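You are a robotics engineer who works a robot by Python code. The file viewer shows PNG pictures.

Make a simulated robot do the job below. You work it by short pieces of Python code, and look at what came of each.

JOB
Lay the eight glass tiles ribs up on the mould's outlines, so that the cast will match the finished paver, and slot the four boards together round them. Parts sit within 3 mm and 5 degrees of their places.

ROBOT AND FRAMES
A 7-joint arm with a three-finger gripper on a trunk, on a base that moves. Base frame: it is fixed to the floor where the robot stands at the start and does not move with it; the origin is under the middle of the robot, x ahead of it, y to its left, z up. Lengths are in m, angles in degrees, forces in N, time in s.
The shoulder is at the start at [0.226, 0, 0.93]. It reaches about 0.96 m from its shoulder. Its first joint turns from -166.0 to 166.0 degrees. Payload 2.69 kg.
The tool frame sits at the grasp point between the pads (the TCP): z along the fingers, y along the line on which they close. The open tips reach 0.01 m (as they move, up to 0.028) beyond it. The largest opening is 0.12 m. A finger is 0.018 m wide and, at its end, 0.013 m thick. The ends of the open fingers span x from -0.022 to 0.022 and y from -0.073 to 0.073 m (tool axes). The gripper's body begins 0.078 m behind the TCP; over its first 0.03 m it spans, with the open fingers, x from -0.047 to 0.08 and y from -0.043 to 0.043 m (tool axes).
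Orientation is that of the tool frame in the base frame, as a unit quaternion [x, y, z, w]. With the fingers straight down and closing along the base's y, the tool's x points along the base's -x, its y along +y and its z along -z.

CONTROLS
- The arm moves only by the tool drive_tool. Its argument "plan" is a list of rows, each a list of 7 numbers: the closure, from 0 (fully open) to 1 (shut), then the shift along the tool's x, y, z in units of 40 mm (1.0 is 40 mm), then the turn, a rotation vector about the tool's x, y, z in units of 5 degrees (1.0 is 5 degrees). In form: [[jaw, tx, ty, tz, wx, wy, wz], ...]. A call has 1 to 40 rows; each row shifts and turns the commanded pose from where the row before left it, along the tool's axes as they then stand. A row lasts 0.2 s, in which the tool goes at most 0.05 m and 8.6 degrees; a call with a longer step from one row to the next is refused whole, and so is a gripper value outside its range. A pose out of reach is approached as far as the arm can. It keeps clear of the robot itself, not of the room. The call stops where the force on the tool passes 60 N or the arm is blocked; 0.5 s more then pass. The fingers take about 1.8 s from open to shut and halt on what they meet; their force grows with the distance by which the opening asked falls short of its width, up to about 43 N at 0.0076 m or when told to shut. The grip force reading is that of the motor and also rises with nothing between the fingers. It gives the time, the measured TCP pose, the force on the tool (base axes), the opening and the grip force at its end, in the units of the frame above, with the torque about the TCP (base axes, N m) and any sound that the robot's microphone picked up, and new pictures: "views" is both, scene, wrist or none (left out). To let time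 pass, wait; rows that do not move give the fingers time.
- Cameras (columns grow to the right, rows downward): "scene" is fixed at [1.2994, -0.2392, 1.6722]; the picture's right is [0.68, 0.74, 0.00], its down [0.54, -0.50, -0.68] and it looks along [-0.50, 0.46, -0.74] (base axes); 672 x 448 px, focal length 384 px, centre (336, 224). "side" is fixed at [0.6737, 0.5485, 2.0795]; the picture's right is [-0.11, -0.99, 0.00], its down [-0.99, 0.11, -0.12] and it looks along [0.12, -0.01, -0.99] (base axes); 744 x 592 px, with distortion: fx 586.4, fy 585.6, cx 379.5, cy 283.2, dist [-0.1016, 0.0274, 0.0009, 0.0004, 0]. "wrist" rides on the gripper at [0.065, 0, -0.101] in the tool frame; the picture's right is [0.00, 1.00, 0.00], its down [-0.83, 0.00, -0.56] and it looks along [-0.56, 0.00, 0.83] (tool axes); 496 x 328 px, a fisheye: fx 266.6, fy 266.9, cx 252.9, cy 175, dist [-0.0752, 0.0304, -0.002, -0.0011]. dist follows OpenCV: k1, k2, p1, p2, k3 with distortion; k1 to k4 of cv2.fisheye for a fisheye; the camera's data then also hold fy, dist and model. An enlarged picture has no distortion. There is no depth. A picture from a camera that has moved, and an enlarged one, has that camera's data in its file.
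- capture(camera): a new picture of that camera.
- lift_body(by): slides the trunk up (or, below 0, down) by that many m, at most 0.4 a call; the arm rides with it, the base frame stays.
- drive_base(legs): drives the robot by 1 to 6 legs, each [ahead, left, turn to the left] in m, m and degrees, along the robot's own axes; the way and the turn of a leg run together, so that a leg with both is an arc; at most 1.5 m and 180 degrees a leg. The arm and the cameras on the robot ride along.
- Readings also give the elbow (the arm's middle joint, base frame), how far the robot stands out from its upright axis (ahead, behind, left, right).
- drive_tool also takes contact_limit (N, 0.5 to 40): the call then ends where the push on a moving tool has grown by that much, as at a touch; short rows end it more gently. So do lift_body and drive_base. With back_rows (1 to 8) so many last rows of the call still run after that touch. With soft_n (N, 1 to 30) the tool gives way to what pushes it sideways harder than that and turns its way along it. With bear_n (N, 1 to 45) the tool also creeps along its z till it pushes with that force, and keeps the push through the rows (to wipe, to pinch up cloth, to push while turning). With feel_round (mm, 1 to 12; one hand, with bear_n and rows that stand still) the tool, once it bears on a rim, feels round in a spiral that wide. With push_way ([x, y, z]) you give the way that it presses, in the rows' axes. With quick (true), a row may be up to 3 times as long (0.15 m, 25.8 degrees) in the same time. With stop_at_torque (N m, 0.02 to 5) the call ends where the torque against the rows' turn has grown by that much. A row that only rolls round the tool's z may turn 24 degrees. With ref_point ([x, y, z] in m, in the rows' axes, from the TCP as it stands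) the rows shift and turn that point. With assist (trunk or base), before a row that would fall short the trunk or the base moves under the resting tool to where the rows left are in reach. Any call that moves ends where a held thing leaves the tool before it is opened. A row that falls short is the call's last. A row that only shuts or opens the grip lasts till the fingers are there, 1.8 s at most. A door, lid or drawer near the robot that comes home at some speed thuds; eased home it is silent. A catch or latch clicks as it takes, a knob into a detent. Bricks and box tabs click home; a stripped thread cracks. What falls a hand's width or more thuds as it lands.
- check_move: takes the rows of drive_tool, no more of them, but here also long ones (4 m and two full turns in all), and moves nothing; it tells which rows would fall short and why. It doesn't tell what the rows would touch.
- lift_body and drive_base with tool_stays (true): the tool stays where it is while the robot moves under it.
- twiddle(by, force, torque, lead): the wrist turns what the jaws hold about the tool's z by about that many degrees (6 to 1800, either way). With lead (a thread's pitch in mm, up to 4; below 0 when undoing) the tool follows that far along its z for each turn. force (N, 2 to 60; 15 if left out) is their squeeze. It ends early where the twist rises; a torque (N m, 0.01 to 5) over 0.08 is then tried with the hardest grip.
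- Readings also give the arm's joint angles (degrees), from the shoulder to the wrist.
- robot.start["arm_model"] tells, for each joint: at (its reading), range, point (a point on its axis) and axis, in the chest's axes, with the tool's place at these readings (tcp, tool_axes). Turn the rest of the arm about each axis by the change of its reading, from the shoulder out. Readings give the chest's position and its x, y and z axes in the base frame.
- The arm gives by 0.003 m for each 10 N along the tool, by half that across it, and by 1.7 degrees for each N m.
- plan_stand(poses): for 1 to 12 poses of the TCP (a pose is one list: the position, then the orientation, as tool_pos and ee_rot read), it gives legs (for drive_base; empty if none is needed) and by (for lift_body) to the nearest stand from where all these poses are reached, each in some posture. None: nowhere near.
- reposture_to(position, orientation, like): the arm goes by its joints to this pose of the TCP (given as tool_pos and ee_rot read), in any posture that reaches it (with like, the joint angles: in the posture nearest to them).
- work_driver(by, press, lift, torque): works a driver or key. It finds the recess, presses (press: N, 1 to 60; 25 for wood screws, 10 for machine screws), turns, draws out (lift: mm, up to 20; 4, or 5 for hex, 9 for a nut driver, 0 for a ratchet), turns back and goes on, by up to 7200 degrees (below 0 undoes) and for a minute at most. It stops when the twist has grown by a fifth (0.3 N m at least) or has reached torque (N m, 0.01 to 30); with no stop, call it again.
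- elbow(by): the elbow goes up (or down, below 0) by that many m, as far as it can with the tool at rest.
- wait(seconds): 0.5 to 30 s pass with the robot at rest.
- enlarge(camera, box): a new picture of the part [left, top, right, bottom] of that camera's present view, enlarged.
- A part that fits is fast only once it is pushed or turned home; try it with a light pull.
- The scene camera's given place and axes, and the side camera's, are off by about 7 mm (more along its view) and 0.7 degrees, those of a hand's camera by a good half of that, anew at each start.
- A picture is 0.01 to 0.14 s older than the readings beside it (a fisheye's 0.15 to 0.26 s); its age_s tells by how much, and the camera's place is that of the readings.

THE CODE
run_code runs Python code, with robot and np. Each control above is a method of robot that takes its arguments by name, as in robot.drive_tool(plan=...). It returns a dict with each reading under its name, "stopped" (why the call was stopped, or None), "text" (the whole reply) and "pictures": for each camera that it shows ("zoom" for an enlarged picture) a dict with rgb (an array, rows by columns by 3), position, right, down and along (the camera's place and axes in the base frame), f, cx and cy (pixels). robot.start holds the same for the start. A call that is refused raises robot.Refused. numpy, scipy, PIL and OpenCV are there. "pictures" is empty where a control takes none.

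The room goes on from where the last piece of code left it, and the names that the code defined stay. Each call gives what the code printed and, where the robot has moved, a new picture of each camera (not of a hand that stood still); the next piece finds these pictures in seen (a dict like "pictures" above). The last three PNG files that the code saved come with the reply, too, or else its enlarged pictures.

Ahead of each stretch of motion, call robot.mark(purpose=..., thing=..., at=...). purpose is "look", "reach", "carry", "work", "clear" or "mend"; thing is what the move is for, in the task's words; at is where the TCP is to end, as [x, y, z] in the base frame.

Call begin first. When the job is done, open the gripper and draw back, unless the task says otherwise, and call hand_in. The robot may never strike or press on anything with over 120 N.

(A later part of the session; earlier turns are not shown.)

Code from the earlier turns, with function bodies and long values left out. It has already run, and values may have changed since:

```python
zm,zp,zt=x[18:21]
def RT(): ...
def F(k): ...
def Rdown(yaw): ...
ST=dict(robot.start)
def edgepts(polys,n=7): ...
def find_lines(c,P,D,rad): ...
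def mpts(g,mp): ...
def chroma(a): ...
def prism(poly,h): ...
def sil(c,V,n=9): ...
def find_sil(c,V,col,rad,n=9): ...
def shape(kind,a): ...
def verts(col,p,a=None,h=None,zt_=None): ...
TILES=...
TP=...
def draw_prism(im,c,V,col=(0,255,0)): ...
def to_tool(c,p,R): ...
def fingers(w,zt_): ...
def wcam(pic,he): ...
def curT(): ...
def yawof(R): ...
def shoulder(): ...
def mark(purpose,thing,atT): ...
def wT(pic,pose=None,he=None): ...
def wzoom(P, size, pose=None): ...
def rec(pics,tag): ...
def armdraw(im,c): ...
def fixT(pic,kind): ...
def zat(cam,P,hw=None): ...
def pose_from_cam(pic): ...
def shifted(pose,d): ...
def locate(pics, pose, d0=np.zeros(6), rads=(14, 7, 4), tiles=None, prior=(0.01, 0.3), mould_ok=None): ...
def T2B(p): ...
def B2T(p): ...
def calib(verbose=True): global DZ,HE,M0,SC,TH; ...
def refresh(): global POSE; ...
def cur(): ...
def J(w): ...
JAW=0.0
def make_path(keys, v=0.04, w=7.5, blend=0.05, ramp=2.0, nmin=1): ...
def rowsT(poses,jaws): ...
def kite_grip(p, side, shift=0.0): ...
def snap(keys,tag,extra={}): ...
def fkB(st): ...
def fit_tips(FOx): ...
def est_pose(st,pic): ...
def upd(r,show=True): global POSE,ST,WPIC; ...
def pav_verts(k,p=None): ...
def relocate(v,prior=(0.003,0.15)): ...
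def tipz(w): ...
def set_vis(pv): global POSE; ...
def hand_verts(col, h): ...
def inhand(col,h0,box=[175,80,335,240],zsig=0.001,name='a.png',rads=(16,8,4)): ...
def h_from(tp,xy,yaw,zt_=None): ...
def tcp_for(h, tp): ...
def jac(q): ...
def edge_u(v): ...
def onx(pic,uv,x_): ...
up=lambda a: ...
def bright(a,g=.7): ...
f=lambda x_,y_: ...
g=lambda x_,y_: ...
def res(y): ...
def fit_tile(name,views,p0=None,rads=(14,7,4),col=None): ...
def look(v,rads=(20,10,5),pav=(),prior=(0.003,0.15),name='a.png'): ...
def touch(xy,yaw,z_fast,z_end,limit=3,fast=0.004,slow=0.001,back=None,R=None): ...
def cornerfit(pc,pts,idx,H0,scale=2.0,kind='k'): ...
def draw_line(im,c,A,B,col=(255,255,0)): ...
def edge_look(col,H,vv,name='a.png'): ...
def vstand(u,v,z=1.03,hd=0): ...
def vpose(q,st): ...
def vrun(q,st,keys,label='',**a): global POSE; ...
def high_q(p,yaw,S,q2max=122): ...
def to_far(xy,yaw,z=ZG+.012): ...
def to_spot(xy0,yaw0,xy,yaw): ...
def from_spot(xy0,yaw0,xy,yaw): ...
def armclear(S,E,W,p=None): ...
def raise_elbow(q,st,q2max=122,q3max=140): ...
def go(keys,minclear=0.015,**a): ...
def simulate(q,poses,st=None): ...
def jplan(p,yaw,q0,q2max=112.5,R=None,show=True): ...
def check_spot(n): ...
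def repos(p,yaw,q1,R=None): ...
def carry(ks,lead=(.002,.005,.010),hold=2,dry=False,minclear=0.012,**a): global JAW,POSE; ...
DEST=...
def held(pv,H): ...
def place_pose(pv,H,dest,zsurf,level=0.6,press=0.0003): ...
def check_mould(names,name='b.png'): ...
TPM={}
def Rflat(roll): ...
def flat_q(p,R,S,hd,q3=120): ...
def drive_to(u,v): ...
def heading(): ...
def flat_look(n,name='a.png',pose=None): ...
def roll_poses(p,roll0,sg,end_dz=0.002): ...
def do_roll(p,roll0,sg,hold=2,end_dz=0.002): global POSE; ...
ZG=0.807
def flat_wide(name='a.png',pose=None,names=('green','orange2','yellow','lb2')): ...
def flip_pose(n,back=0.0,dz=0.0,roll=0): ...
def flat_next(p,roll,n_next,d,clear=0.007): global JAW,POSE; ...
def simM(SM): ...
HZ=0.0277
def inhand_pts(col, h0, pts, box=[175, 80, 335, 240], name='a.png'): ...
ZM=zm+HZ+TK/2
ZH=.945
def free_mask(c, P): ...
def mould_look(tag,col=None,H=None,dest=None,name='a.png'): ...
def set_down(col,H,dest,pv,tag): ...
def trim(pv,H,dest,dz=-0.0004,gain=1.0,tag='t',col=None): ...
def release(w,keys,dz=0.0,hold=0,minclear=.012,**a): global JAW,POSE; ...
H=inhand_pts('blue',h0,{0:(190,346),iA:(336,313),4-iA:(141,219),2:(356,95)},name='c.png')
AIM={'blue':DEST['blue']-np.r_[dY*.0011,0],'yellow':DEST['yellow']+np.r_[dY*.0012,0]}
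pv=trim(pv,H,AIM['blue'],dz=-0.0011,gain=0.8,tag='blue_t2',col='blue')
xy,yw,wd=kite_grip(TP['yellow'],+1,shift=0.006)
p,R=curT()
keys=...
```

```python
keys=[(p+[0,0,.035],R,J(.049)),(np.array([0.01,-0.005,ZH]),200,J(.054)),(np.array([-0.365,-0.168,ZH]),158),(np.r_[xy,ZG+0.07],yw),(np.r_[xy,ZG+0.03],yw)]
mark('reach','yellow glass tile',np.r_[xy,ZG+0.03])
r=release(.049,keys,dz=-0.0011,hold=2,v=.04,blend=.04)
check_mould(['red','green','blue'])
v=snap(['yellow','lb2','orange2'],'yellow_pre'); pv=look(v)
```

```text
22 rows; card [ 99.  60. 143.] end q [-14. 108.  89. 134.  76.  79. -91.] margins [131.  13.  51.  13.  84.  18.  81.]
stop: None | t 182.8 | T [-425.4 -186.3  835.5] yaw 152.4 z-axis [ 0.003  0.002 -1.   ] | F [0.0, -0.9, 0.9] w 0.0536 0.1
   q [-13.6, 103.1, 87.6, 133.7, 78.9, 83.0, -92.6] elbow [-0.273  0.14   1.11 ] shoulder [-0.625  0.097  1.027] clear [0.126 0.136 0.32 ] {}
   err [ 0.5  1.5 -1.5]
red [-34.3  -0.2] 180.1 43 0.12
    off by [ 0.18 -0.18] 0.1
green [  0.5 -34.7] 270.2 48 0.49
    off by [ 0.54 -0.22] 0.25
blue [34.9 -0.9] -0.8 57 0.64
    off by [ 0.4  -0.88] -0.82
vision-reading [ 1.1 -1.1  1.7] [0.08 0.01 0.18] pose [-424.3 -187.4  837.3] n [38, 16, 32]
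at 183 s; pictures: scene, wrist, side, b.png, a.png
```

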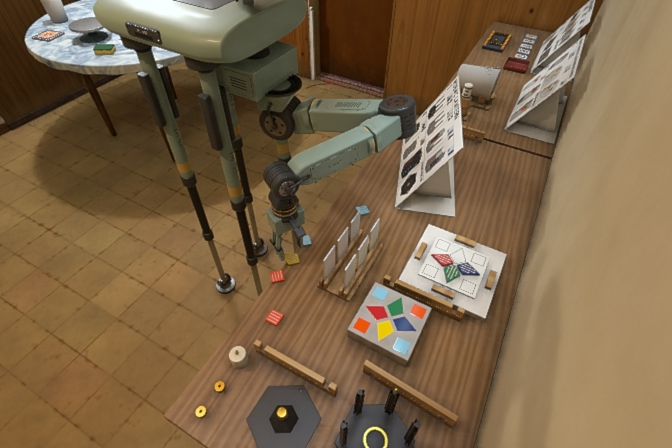

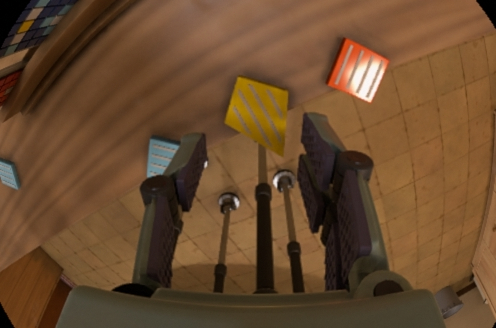

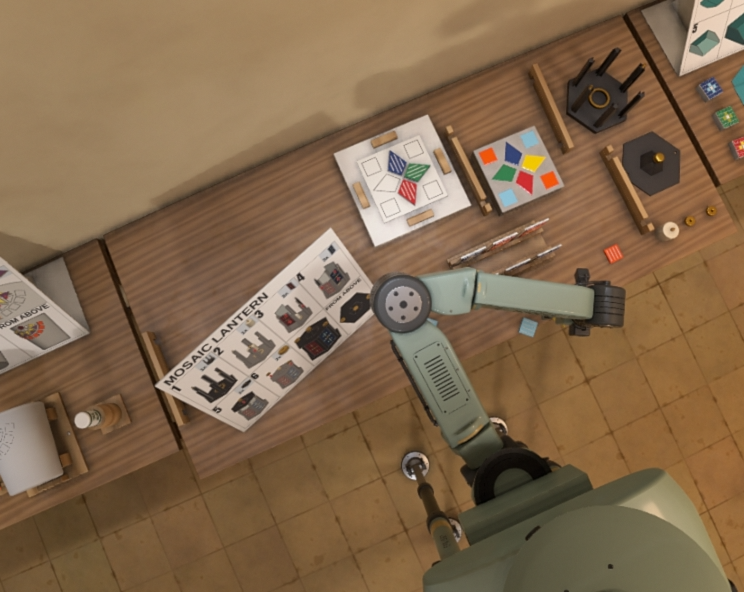

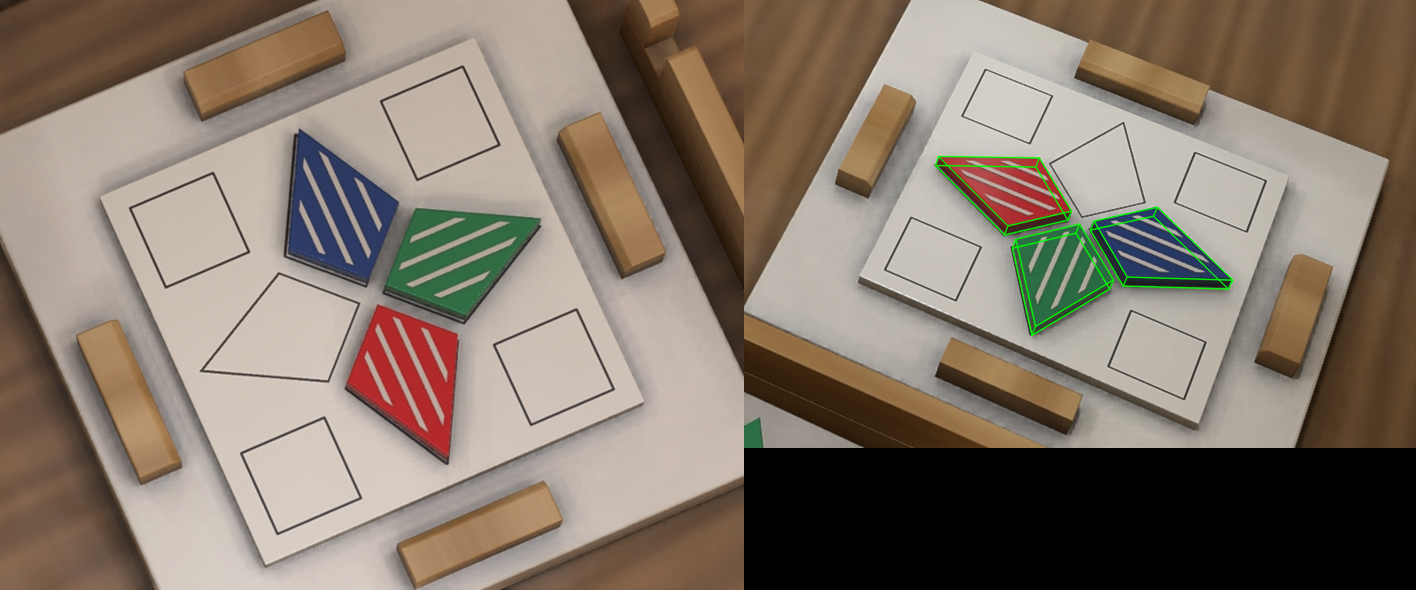

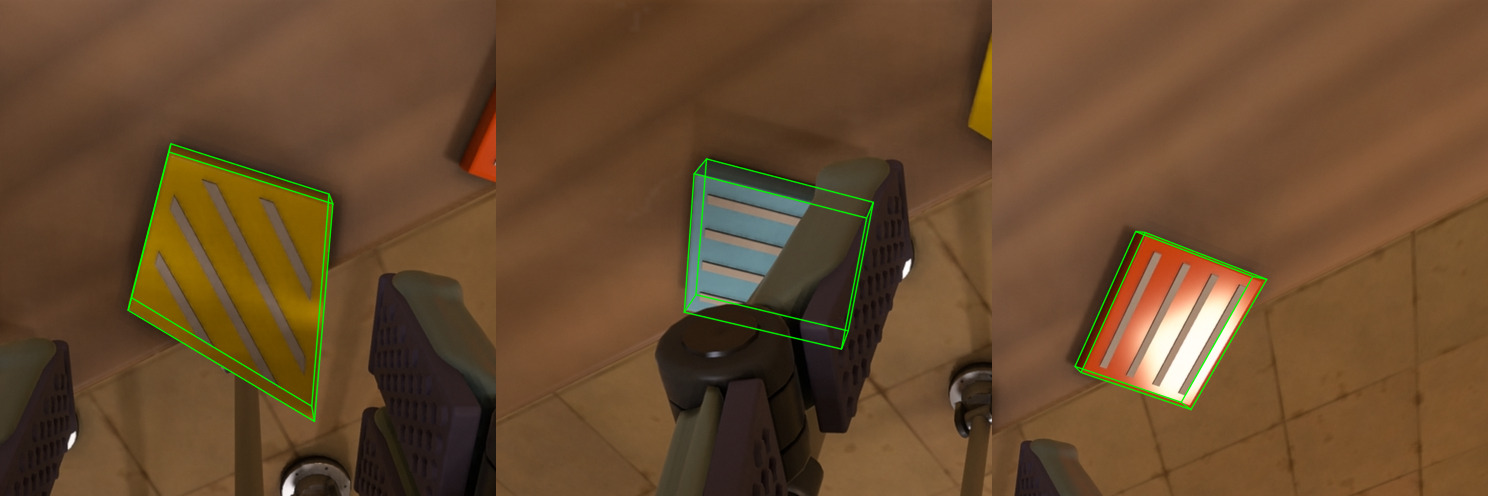

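```python
def poly_dist(A,B):
    # signed-ish distance between convex polygons (negative: overlap), by separating axes
    best=-1e9
    for P in (A,B):
        for i in range(len(P)):
            e=P[(i+1)%len(P)]-P[i]; n=np.array([e[1],-e[0]])/np.linalg.norm(e)
            best=max(best,(B@n).min()-(A@n).max(),(A@n).min()-(B@n).max())
    return best
def fing(xy,yaw,w,th=0.013):
    R=Rdown(yaw)[:2,:2]
    s=np.array([[-.009,-w/2],[.009,-w/2],[.009,-w/2-th],[-.009,-w/2-th]]); p=np.array([[-.022,w/2],[.022,w/2],[.022,w/2+th],[-.022,w/2+th]])
    return xy+s@R.T,xy+p@R.T
def outline(n,p): 
    V=verts(TILES[n][0],p,zt_=zm); return V[:4,:2]
def clear_at(xy,yaw,ws,others):
    for w in ws:
        s,pr=fing(xy,yaw,w)
        print('  w',w,{n:(round(poly_dist(s,outline(n,p))*1000,1),round(poly_dist(pr,outline(n,p))*1000,1)) for n,p in others.items()})
print(outline('blue',TPM['blue']))
for sh in (0.003,0.004,0.005,0.006):
    xy,yw,wd=kite_grip(TP['yellow'],+1,shift=sh); h=h_from(TP['yellow'],xy,yw,HZ); c,y=tcp_for(h,AIM['yellow']); print(sh,np.round(h,4),c,y)
    clear_at(c,y,(.040,.046,.049),TPM)
```

```text
[[ 0.0057 -0.0005]
 [ 0.0283 -0.0237]
 [ 0.0704 -0.0014]
 [ 0.0289  0.0221]]
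0.003 [  0.0085   0.003    0.0277 151.284 ] [0.0073 0.0415] 61.28400569540602
  w 0.04 {'red': (np.float64(35.2), np.float64(11.5)), 'green': (np.float64(35.6), np.float64(41.4)), 'blue': (np.float64(-2.3), np.float64(41.7))}
  w 0.046 {'red': (np.float64(36.1), np.float64(11.5)), 'green': (np.float64(36.0), np.float64(44.3)), 'blue': (np.float64(-2.3), np.float64(44.5))}
  w 0.049 {'red': (np.float64(36.5), np.float64(11.5)), 'green': (np.float64(36.4), np.float64(45.7)), 'blue': (np.float64(-2.3), np.float64(46.0))}
0.004 [  0.0095   0.003    0.0277 151.284 ] [0.0078 0.0424] 61.28400569540602
  w 0.04 {'red': (np.float64(36.2), np.float64(12.5)), 'green': (np.float64(36.6), np.float64(41.7)), 'blue': (np.float64(-1.3), np.float64(42.0))}
  w 0.046 {'red': (np.float64(37.0), np.float64(12.5)), 'green': (np.float64(36.9), np.float64(44.6)), 'blue': (np.float64(-1.3), np.float64(44.8))}
  w 0.049 {'red': (np.float64(37.4), np.float64(12.5)), 'green': (np.float64(37.4), np.float64(46.0)), 'blue': (np.float64(-1.3), np.float64(46.3))}
0.005 [  0.0105   0.003    0.0277 151.284 ] [0.0083 0.0433] 61.28400569540602
  w 0.04 {'red': (np.float64(37.2), np.float64(13.5)), 'green': (np.float64(37.6), np.float64(41.9)), 'blue': (np.float64(-0.3), np.float64(42.3))}
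  w 0.046 {'red': (np.float64(38.0), np.float64(13.5)), 'green': (np.float64(37.9), np.float64(44.8)), 'blue': (np.float64(-0.3), np.float64(45.1))}
  w 0.049 {'red': (np.float64(38.4), np.float64(13.5)), 'green': (np.float64(38.3), np.float64(46.3)), 'blue': (np.float64(-0.3), np.float64(46.6))}
0.006 [  0.0115   0.003    0.0277 151.284 ] [0.0087 0.0442] 61.28400569540602
  w 0.04 {'red': (np.float64(38.1), np.float64(14.5)), 'green': (np.float64(38.6), np.float64(42.2)), 'blue': (np.float64(0.7), np.float64(42.5))}
  w 0.046 {'red': (np.float64(39.0), np.float64(14.5)), 'green': (np.float64(38.9), np.float64(45.1)), 'blue': (np.float64(0.7), np.float64(45.4))}
  w 0.049 {'red': (np.float64(39.4), np.float64(14.5)), 'green': (np.float64(39.3), np.float64(46.5)), 'blue': (np.float64(0.7), np.float64(46.8))}
at 183 s; pictures: none, as the robot has not moved
```

```python
xy,yw,wd=kite_grip(TP['yellow'],+1,shift=0.0058)
set_vis(pv); mark('reach','yellow glass tile',np.r_[xy,ZG])
r=go([(np.r_[xy,ZG+.014],yw),(np.r_[xy,ZG],yw)],v=.008,ramp=1.5,blend=.005,then_jaw=J(.0365),minclear=.005)
h0=h_from(TP['yellow'],xy,yw,HZ); print(h0)
H=inhand('yellow',h0)
```

```text
stop: None | t 185.3 | T [-427.8 -186.1  807.3] yaw 151.9 z-axis [ 0.005 -0.001 -1.   ] | F [0.9, 3.5, 8.2] w 0.0399 16.3
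   q [-12.7, 100.8, 91.7, 134.4, 83.7, 81.4, -93.5] elbow [-0.269  0.136  1.093] shoulder [-0.626  0.097  1.027] clear [0.115 0.125 0.312] {}
   8 rows, err [-2.2  1.8  0.3] [-0.04 -0.29 -0.39] mean F [0.06, 3.08, 8.94]
[  0.0113   0.003    0.0277 151.284 ]
in hand [12.21  2.87 26.76] 151.44 54 0.65
at 185 s; pictures: scene, wrist, side, a.png
```

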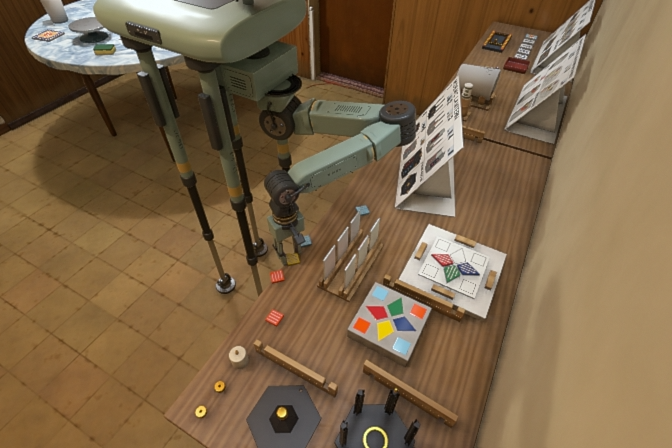

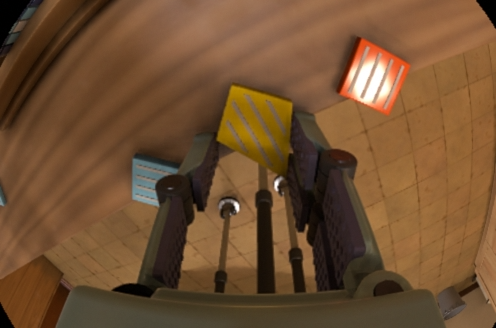

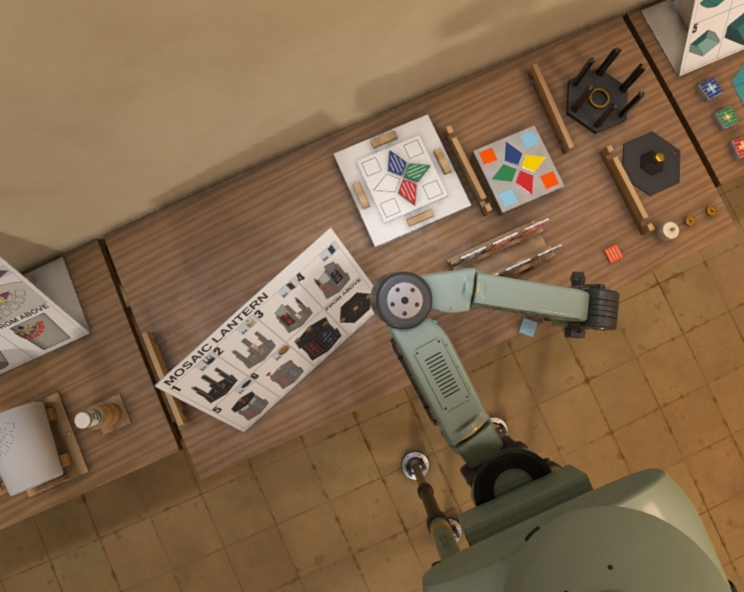

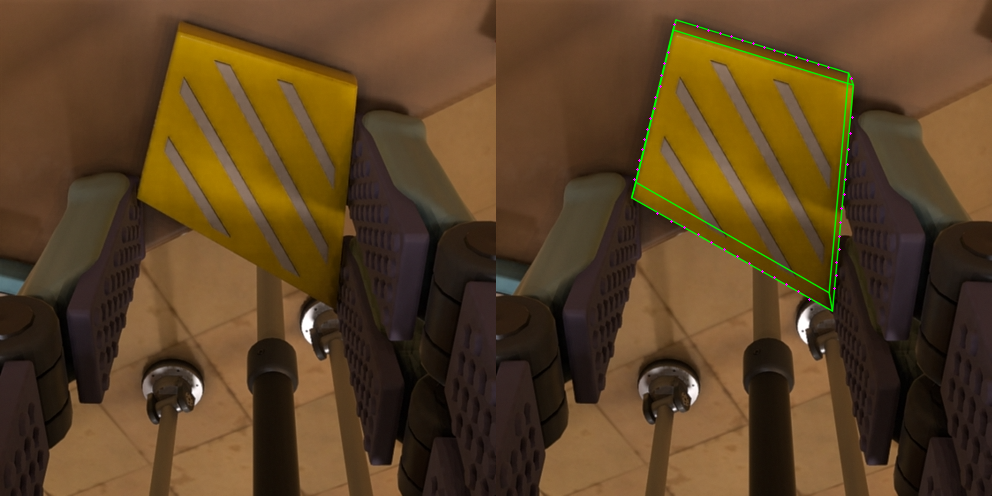

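```python
c,y=tcp_for(H,AIM['yellow']); print(c,y)
p,R=curT()
mark('carry','yellow glass tile',np.r_[c,ZM])
ks=[(np.r_[p[:2]+[.008,.003],ZG+.07],yw),(np.array([-0.37,-0.162,ZH]),145),(np.array([-0.04,0.02,ZH]),y+8),(np.r_[c,ZM+.05],y),(np.r_[c,ZM+.016],y)]
r=carry(ks,v=.03,blend=.04,ramp=2.5)
if r:
    H=inhand('yellow',np.r_[H[:2],HZ,H[3]],name='b.png'); pv=mould_look('yellow_m',col='yellow',H=H,dest=AIM['yellow'])
```

```text
[0.0089 0.0449] 61.44418561480637
29 rows; card [82. 28. 98.] end q [-30.  93.  85.  68.  89.  96.  80.] margins [129.  19.  56.  13.  75.  12.  79.]
stop: None | t 191.2 | T [  7.9  43.9 845.2] yaw 61.4 z-axis [-0.007  0.002 -1.   ] | F [0.0, -0.4, 0.0] w 0.0405 16.0
   q [-29.8, 93.8, 86.9, 67.8, 87.4, 94.7, 79.8] elbow [-0.294  0.244  1.049] shoulder [-0.625  0.097  1.027] clear [0.082 0.027 0.107] {}
   err [-1.1 -1.  -5.4] [ 0.11  0.41 -0.05]
in hand [10.53  2.89 29.38] 150.43 53 1.09
vision-reading [-0.2 -2.7  0.2] [0.15 0.04 0.12] pose [  7.7  41.3 845.4] yaw 61.52 [-0.0078  0.0045 -1.    ] n [31, 45, 36, 21] res 0.16
held tile at [ -0.1  33.5 816.1] 91.1  off by [-0.7 -2.1] 1.1  gap 9.2
at 191 s; pictures: scene, wrist, side, b.png, a.png
```

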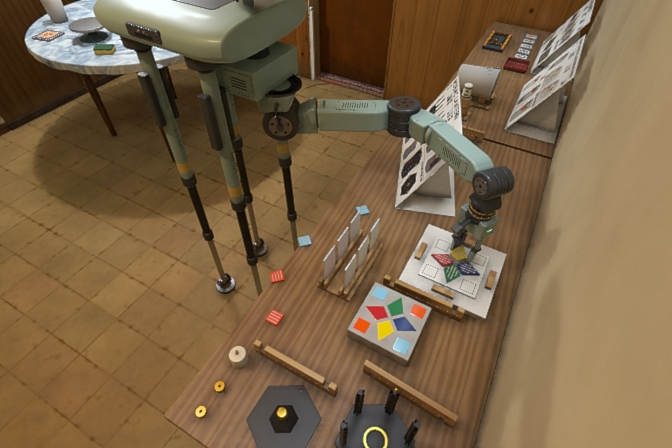

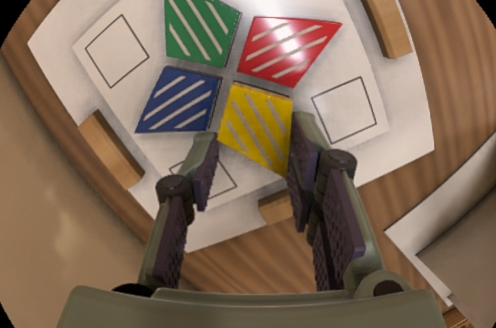

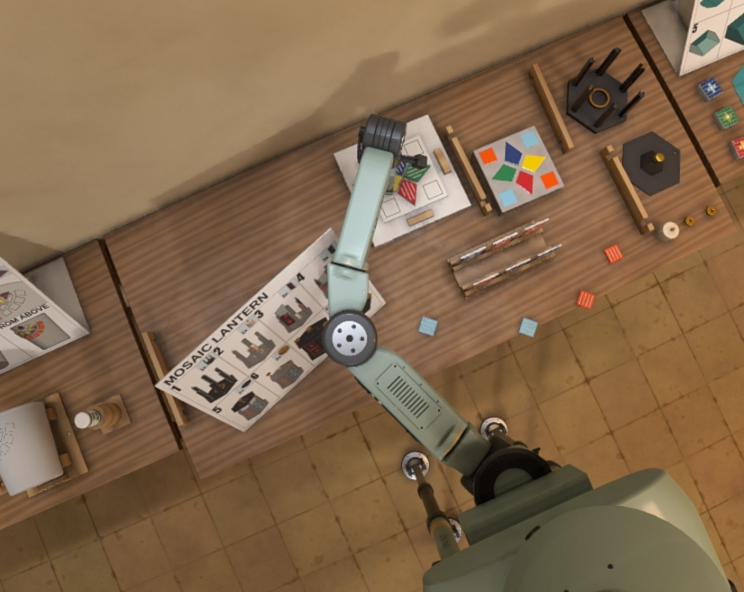

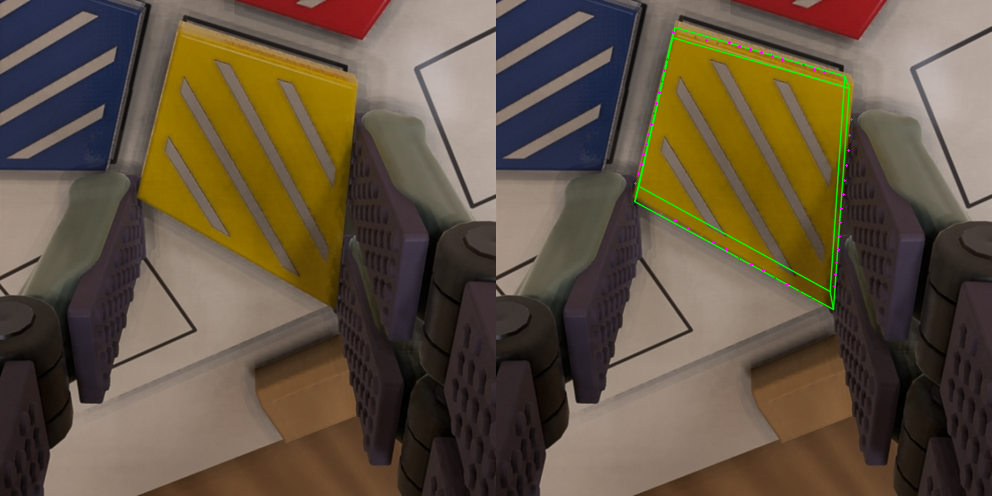

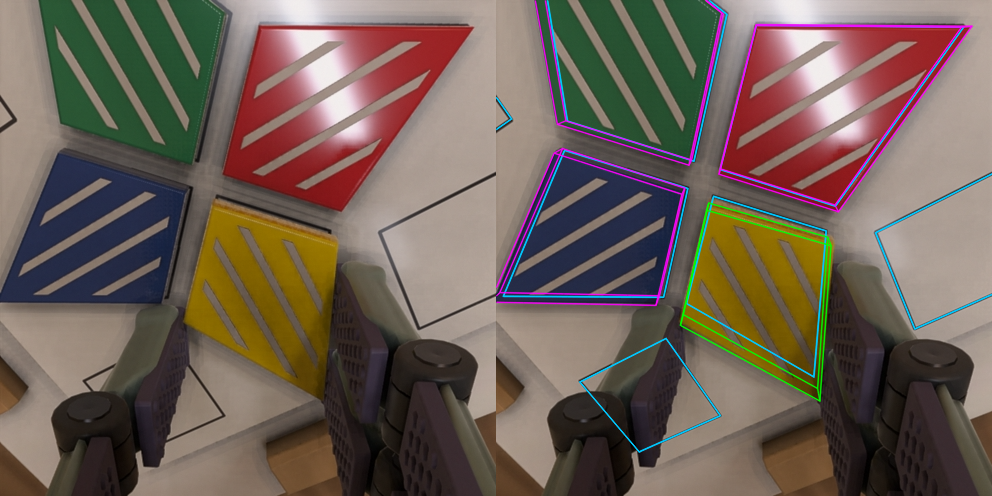

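```python
H=np.array([0.0119,0.00287,0.0272,151.4]); AIM['yellow']=np.array([0.0005,0.0356,90.])
set_vis(pv); pt,Rt=place_pose(pv,H,AIM['yellow'],zm,press=-0.0085)
print(pt,pv[0])
r=go([(pt,Rt)],v=.002,ramp=1,hold=2,minclear=.005)
pv=mould_look('yellow_m2',col='yellow',H=H,dest=AIM['yellow'])
clear_at(pv[0][:2]+pv[1][:2,2]*.024,yawof(pv[1]),(.0405,.046),TPM)
```

```text
held at [ -0.8  32.3 818.2] 90.1 off by [-1.3 -3.3] 0.1 gap 11.4
[0.0088 0.0446 0.8425] [0.0077 0.0413 0.8454]
stop: None | t 192.5 | T [  9.2  46.8 843.1] yaw 61.4 z-axis [ 0.004 -0.001 -1.   ] | F [-0.1, 0.9, -1.5] w 0.0405 16.3
   q [-30.4, 93.5, 87.0, 68.4, 87.9, 93.8, 79.9] elbow [-0.292  0.246  1.049] shoulder [-0.625  0.097  1.026] clear [0.081 0.024 0.105] {}
   6 rows, err [0.4 2.2 0.6] [-0.17 -0.41  0.05] mean F [-0.13, 0.08, -0.28]
vision-reading [-0.2 -2.3 -0.4] [ 0.1  -0.02  0.1 ] pose [  9.   44.5 842.7] yaw 61.55 [ 0.0043  0.0005 -1.    ] n [37, 45, 40, 21] res 0.16
held tile at [  0.9  35.4 815.5] 90.1  off by [ 0.4 -0.2] 0.1  gap 8.7
  w 0.0405 {'red': (np.float64(38.7), np.float64(14.8)), 'green': (np.float64(39.1), np.float64(42.3)), 'blue': (np.float64(1.2), np.float64(42.7))}
  w 0.046 {'red': (np.float64(39.5), np.float64(14.8)), 'green': (np.float64(39.4), np.float64(45.0)), 'blue': (np.float64(1.2), np.float64(45.3))}
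at 193 s; pictures: scene, wrist, side, a.png
```

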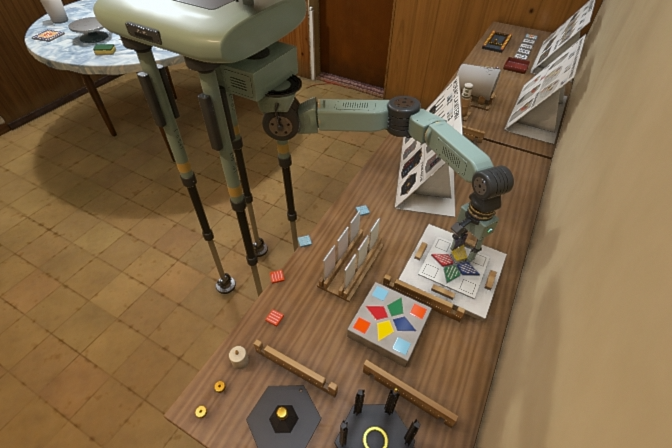

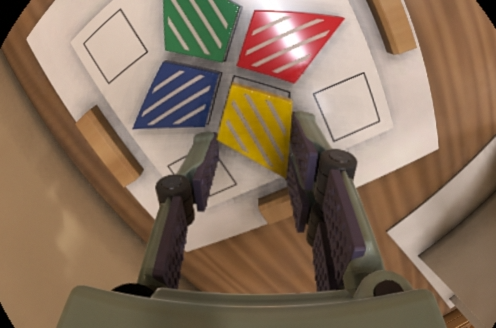

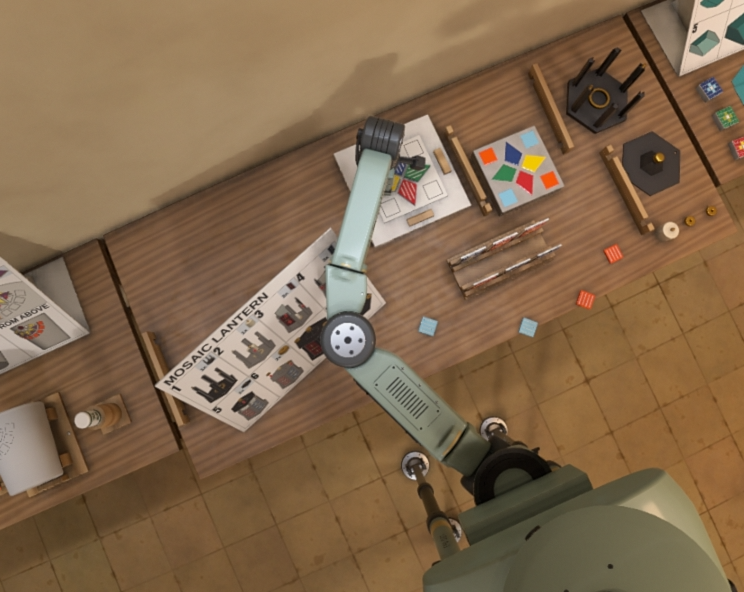

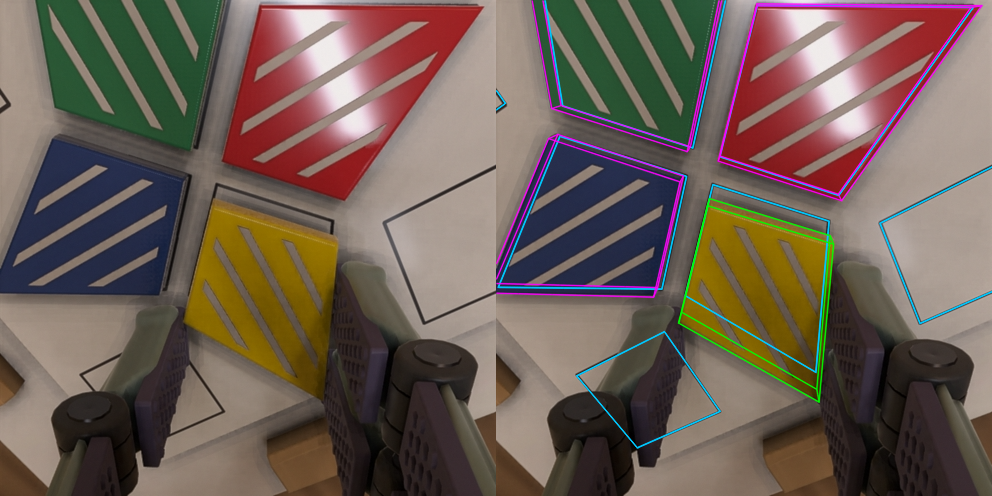

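```python
set_vis(pv); p,R=curT()
poses=[(p+[-0.0001*k/5,0.0003*min(1,k/2),-0.0084*f],R) for k,f in zip(range(1,6),[.15,.42,.7,.9,1.0])]
rows=rowsT(poses,[JAW]*5)+[[JAW,0,0,0,0,0,0]]*2
r=robot.drive_tool(plan=rows,contact_limit=4); upd(r); print(r.get('mean force'))
pv=mould_look('yellow_m3',col='yellow',H=H,dest=AIM['yellow'])
```

```text
stop: None | t 194.1 | T [  8.1  47.5 834.3] yaw 61.4 z-axis [ 0.003 -0.001 -1.   ] | F [-0.3, -0.1, -0.5] w 0.0405 16.4
   q [-30.7, 93.0, 87.4, 69.1, 88.2, 93.3, 79.6] elbow [-0.294  0.248  1.048] shoulder [-0.625  0.097  1.027] clear [0.081 0.022 0.106] {}
[-0.34, -0.4, -0.18]
vision-reading [-0.6 -2.6  0.8] [ 0.14 -0.07  0.1 ] pose [  7.5  44.9 835. ] yaw 61.53 [ 0.0046  0.0012 -1.    ] n [28, 42, 35, 19] res 0.19
held tile at [ -0.6  35.8 807.8] 90.1  off by [-1.1  0.2] 0.1  gap 0.9
at 194 s; pictures: scene, wrist, side, a.png
```

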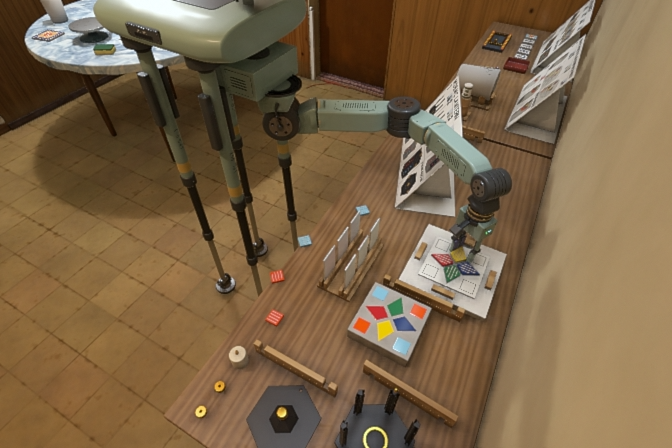

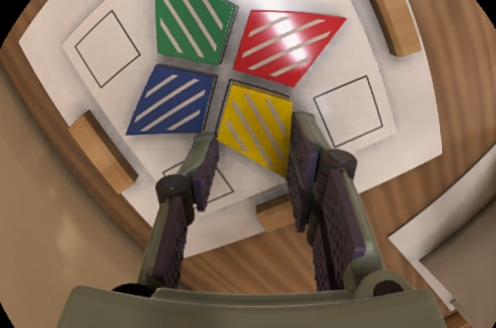

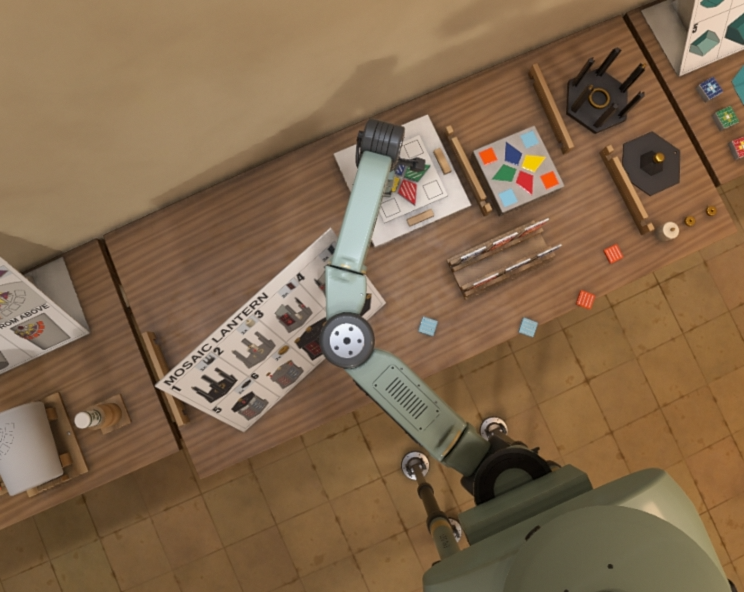

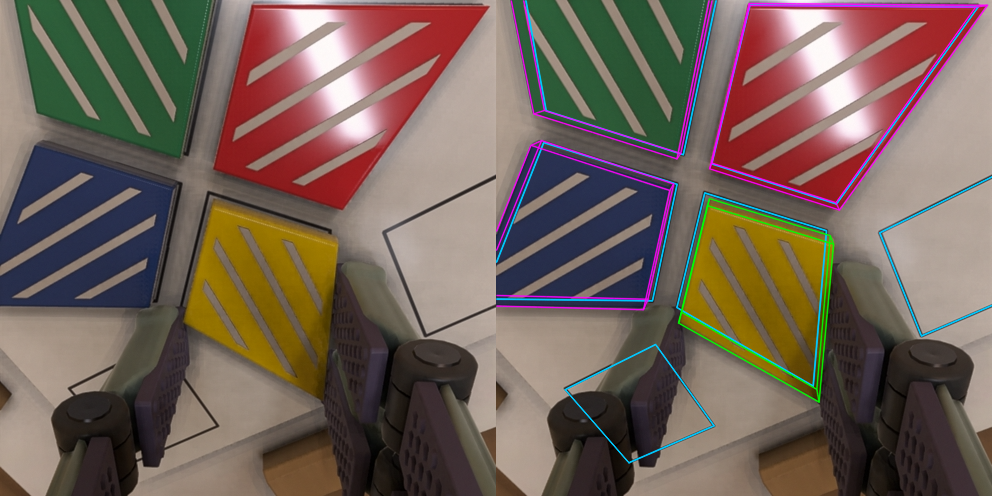

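```python
TPM_=dict(TPM); TPM_['yellow']=np.array([-0.0006,0.0358,90.1])
def sq_plan(n,pick_yaw,place_yaw,shift):
    # shift: tile centre's x in the tool frame
    tp=TP[n]; k=np.round((pick_yaw-tp[2])/90); yw=tp[2]+90*k
    xy=tp[:2]-(Rdown(yw)@[shift,0,0])[:2]; c=DEST[n][:2]-(Rdown(place_yaw)@[shift,0,0])[:2]
    return xy,yw,c
opts={'lb2':[(46,0,.003),(136,0,.003),(316,270,-.003),(226,270,-.003)],'orange2':[(136,90,.003),(46,0,-.003),(46,90,.003)],'orange1':[(181,180,-.003),(271,270,.003),(181,270,.003)],'lb1':[(138,90,-.003),(138,180,.003),(228,180,.003),(48,90,-.003)]}
for n,o in opts.items():
    for py,ly,s in o:
        xy,yw,c=sq_plan(n,py,ly,s); print(n,py,ly,np.round(c*1000,1)); 
        s_,pr=fing(c,ly,.043); print('    ',{m:(float(round(poly_dist(s_,outline(m,p))*1000,1)),float(round(poly_dist(pr,outline(m,p))*1000,1))) for m,p in TPM_.items()})
q=np.array(ST['joint angles'])
def sim_sq(q,n,py,ly,s):
    xy,yw,c=sq_plan(n,py,ly,s); p0=B2T(vpose(q,ST)[0]); y0=yawof(RT().T@vpose(q,ST)[1])%360
    if y0>330: y0-=360
    ub=min(xy[0]+.05,-.365) if xy[1]<0.03 and xy[1]>-.3 else xy[0]
    k1=[(p0+[0,0,.035],y0),(np.r_[p0[:2],ZH],y0),(np.r_[(p0[:2]+xy)/2,ZH],(y0+yw)/2),(np.r_[ub,xy[1],ZH],yw),(np.r_[xy,ZG+.05],yw),(np.r_[xy,ZG],yw)]
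    q=vrun(q,ST,k1,n+' pick')
    k2=[(np.r_[xy,ZG+.05],yw),(np.r_[ub,xy[1],ZH],yw),(np.r_[(c+xy)/2,ZH],(ly+yw)/2),(np.r_[c,ZH],ly),(np.r_[c,ZM],ly)]
    return vrun(q,ST,k2,n+' place')
q1=sim_sq(q,'lb2',46,0,.003); q2=sim_sq(q1,'orange2',136,90,.003); q3=sim_sq(q2,'orange1',181,180,-.003); q4=sim_sq(q3,'lb1',138,180,.003)
```

```text
lb2 46 0 [55.2 52.2]
     {'red': (51.3, 79.3), 'green': (48.7, 79.3), 'blue': (4.7, 51.6), 'yellow': (23.9, 30.8)}
lb2 136 0 [55.2 52.2]
     {'red': (51.3, 79.3), 'green': (48.7, 79.3), 'blue': (4.7, 51.6), 'yellow': (23.9, 30.8)}
lb2 316 270 [52.2 55.2]
     {'red': (48.9, 79.2), 'green': (51.7, 79.1), 'blue': (24.1, 31.7), 'yellow': (4.0, 51.4)}
lb2 226 270 [52.2 55.2]
     {'red': (48.9, 79.2), 'green': (51.7, 79.1), 'blue': (24.1, 31.7), 'yellow': (4.0, 51.4)}
orange2 136 90 [-52.2  55.2]
     {'red': (23.5, 31.2), 'green': (51.7, 79.9), 'blue': (49.8, 79.5), 'yellow': (2.9, 50.2)}
orange2 46 0 [-55.2  52.2]
     {'red': (4.3, 51.0), 'green': (49.4, 79.6), 'blue': (51.9, 80.3), 'yellow': (22.7, 29.7)}
orange2 46 90 [-52.2  55.2]
     {'red': (23.5, 31.2), 'green': (51.7, 79.9), 'blue': (49.8, 79.5), 'yellow': (2.9, 50.2)}
orange1 181 180 [ 55.2 -52.2]
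     {'red': (51.3, 79.1), 'green': (22.8, 30.2), 'blue': (3.1, 50.0), 'yellow': (50.3, 80.6)}
orange1 271 270 [ 52.2 -55.2]
     {'red': (48.7, 79.2), 'green': (3.5, 50.3), 'blue': (22.5, 29.6), 'yellow': (52.8, 80.7)}
orange1 181 270 [ 52.2 -55.2]
     {'red': (48.7, 79.2), 'green': (3.5, 50.3), 'blue': (22.5, 29.6), 'yellow': (52.8, 80.7)}
lb1 138 90 [-52.2 -55.2]
     {'red': (23.1, 30.8), 'green': (4.4, 51.3), 'blue': (48.7, 79.8), 'yellow': (52.8, 79.8)}
lb1 138 180 [-55.2 -52.2]
     {'red': (4.0, 50.6), 'green': (23.8, 31.3), 'blue': (51.9, 78.9), 'yellow': (49.4, 80.3)}
lb1 228 180 [-55.2 -52.2]
     {'red': (4.0, 50.6), 'green': (23.8, 31.3), 'blue': (51.9, 78.9), 'yellow': (49.4, 80.3)}
lb1 48 90 [-52.2 -55.2]
     {'red': (23.1, 30.8), 'green': (4.4, 51.3), 'blue': (48.7, 79.8), 'yellow': (52.8, 79.8)}
lb2 pick   n=19 card [85. 27. 93.] q [-26. 100.  90. 142.  84.  83.  17.] marg [124.  19.  57.   5.  76.  13.  91.] Ez 1.09 err 0
lb2 place  n=20 card [ 79.  26. 102.] q [-22.  92.  87.  51.  90.  94. 151.] marg [126.  19.  59.   5.  74.  12.  20.] Ez 1.04 err 0
orange2 pick n=27 card [ 82.  29. 120.] q [ -1. 105.  96. 121.  80.  77. -75.] marg [134.  12.  51.  26.  74.  12.  19.] Ez 1.12 err 0
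orange2 place n=20 card [86. 30. 63.] q [-40.  92.  85.  86.  89.  95.  43.] marg [124.  12.  52.  26.  75.  13.  97.] Ez 1.04 err 0
orange1 pick n=21 card [89. 34. 63.] q [  13.  103.  100.   93.   78.   80. -106.] marg [125.  12.  47.  47.  76.  13.  66.] Ez 1.10 err 0
orange1 place n=21 card [102.  93. 207.] q [-10.  96.  96.  43.  81.  90. -34.] marg [150.  12.  48.  37.  83.  17.  66.] Ez 1.06 err 0
lb1 pick   n=18 card [105.  97.  56.] q [-70.  95.  88. 143.  86.  88. -32.] marg [ 94.  16.  51.   4.  78.  17. 133.] Ez 1.06 err 0
lb1 place  n=15 card [107.  87.  57.] q [-27. 101.  96.  82.  78.  86. -55.] marg [ 94.  15.  51.   4.  80.  19. 117.] Ez 1.09 err 0
at 194 s; pictures: none, as the robot has not moved
```

```python
set_vis(pv); p,R=curT()
xy,yw,c=sq_plan('lb2',46,0,.004); print(xy,yw,c)
keys=[(p+[0.001,0.002,.035],R,J(.046)),(np.array([-0.02,0.02,ZH]),60),(np.array([-0.365,-0.105,ZH]),48),(np.r_[xy,ZG+0.07],yw),(np.r_[xy,ZG+0.03],yw)]
mark('reach','light blue glass tile',np.r_[xy,ZG+0.03])
r=release(.046,keys,dz=-0.0006,hold=2,v=.04,blend=.04)
check_mould(['red','green','blue','yellow'])
v=snap(['lb2','orange2','lb1'],'lb2_pre'); pv=look(v)
```

```text
[-0.4164 -0.1178] 46.41060260623931 [0.0562 0.0522]
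21 rows; card [ 85.  28. 101.] end q [-27. 101.  84. 142.  79.  85.  18.] margins [125.  19.  60.   5.  76.  14.  93.]
stop: None | t 198.6 | T [-415.3 -111.9  840.2] yaw 46.2 z-axis [-0.004  0.001 -1.   ] | F [0.6, -0.3, -0.7] w 0.0454 0.2
   q [-28.7, 104.6, 84.8, 142.4, 76.8, 81.5, 20.0] elbow [-0.301  0.228  1.121] shoulder [-0.625  0.097  1.026] clear [0.129 0.139 0.258] {}
   err [1.  6.  3.2]
red [-34.3  -0.2] 180.2 44 0.13
    off by [ 0.22 -0.17] 0.16
green [  0.5 -34.8] 269.8 49 0.42
    off by [ 0.51 -0.26] -0.17
blue [34.7 -0.8] -0.8 57 0.69
    off by [ 0.23 -0.78] -0.79
yellow [-0.4 36.4] 90.3 72 0.83
    off by [-0.36  1.91] 0.34
vision-reading [-0.8 -1.   0.5] [ 0.1  -0.12  0.06] pose [-416.1 -112.9  840.7] n [38, 38, 10]
at 199 s; pictures: scene, wrist, side, b.png, a.png
```

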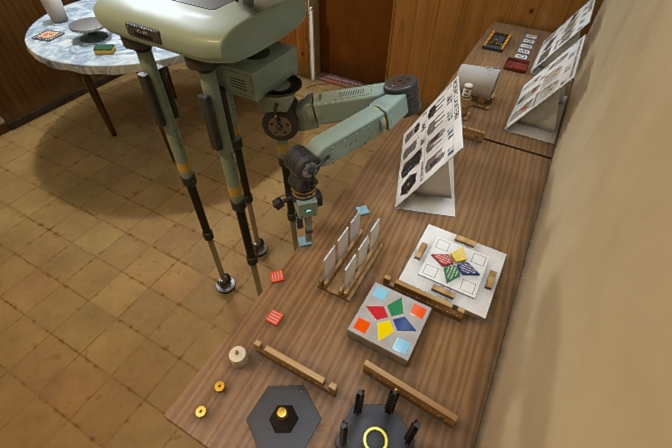

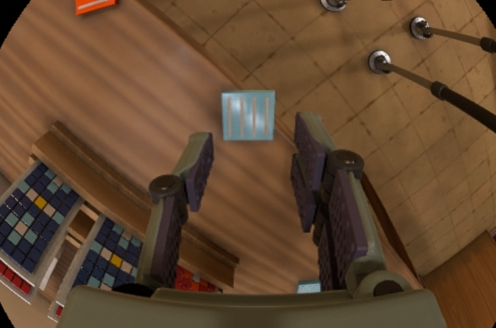

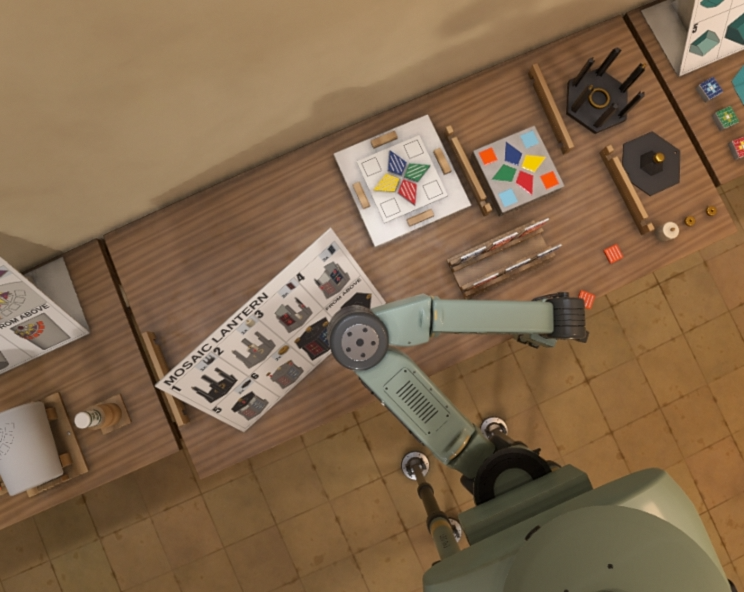

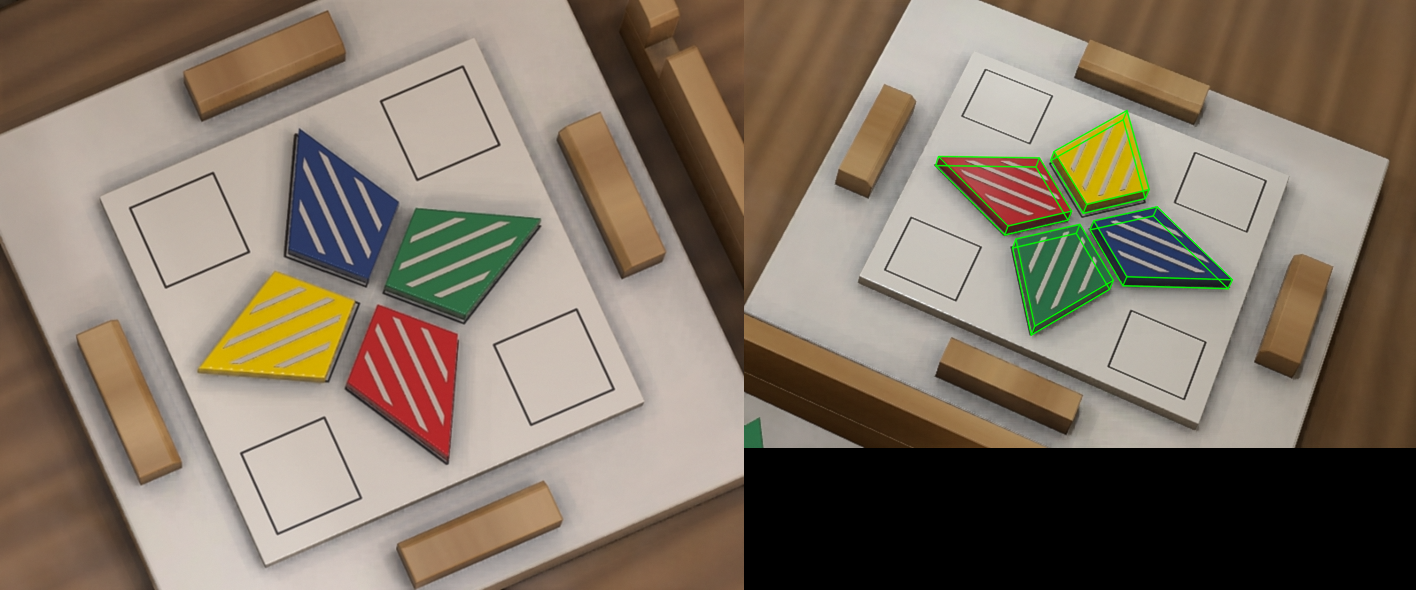

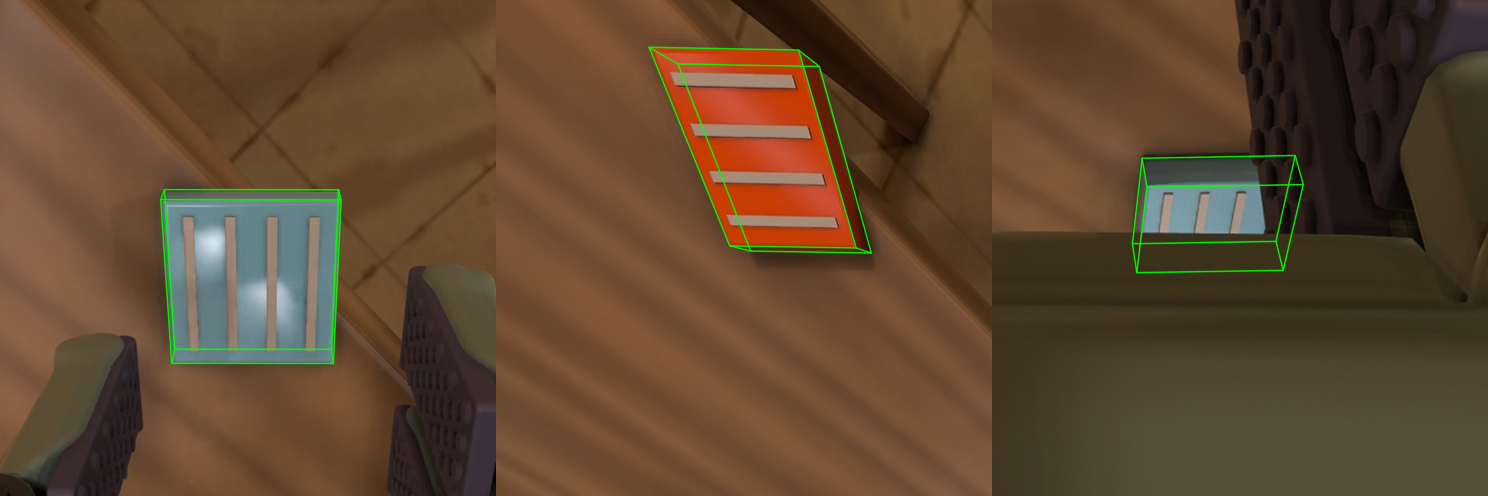

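```python
set_vis(pv); mark('reach','light blue glass tile',np.r_[xy,ZG])
r=go([(np.r_[xy,ZG+.014],yw),(np.r_[xy,ZG+.0005],yw)],v=.008,ramp=1.5,blend=.005,then_jaw=J(.030),minclear=.005)
h0=h_from(TP['lb2'],xy,yw,HZ); print(h0, TILES['lb2'])
H=inhand(TILES['lb2'][0],h0)
```

```text
stop: None | t 200.9 | T [-417.1 -116.7  808.2] yaw 46.1 z-axis [-0.001 -0.001 -1.   ] | F [-1.3, 2.1, 6.9] w 0.0339 17.5
   q [-26.4, 103.0, 91.0, 142.5, 82.8, 79.0, 18.0] elbow [-0.294  0.217  1.11 ] shoulder [-0.625  0.097  1.026] clear [0.121 0.131 0.251] {}
   8 rows, err [-0.7  1.1  0.7] [-0.03  0.06 -0.26] mean F [-1.66, 0.62, 7.4]
[ 0.004  -0.      0.0277 -0.    ] ('lb', [0.0998, 0.396, -12.0], ['s_far', 'c_far'])
in hand [ 1.91 -0.02 27.9 ] 0.02 54 0.38
at 201 s; pictures: scene, wrist, side, a.png
```

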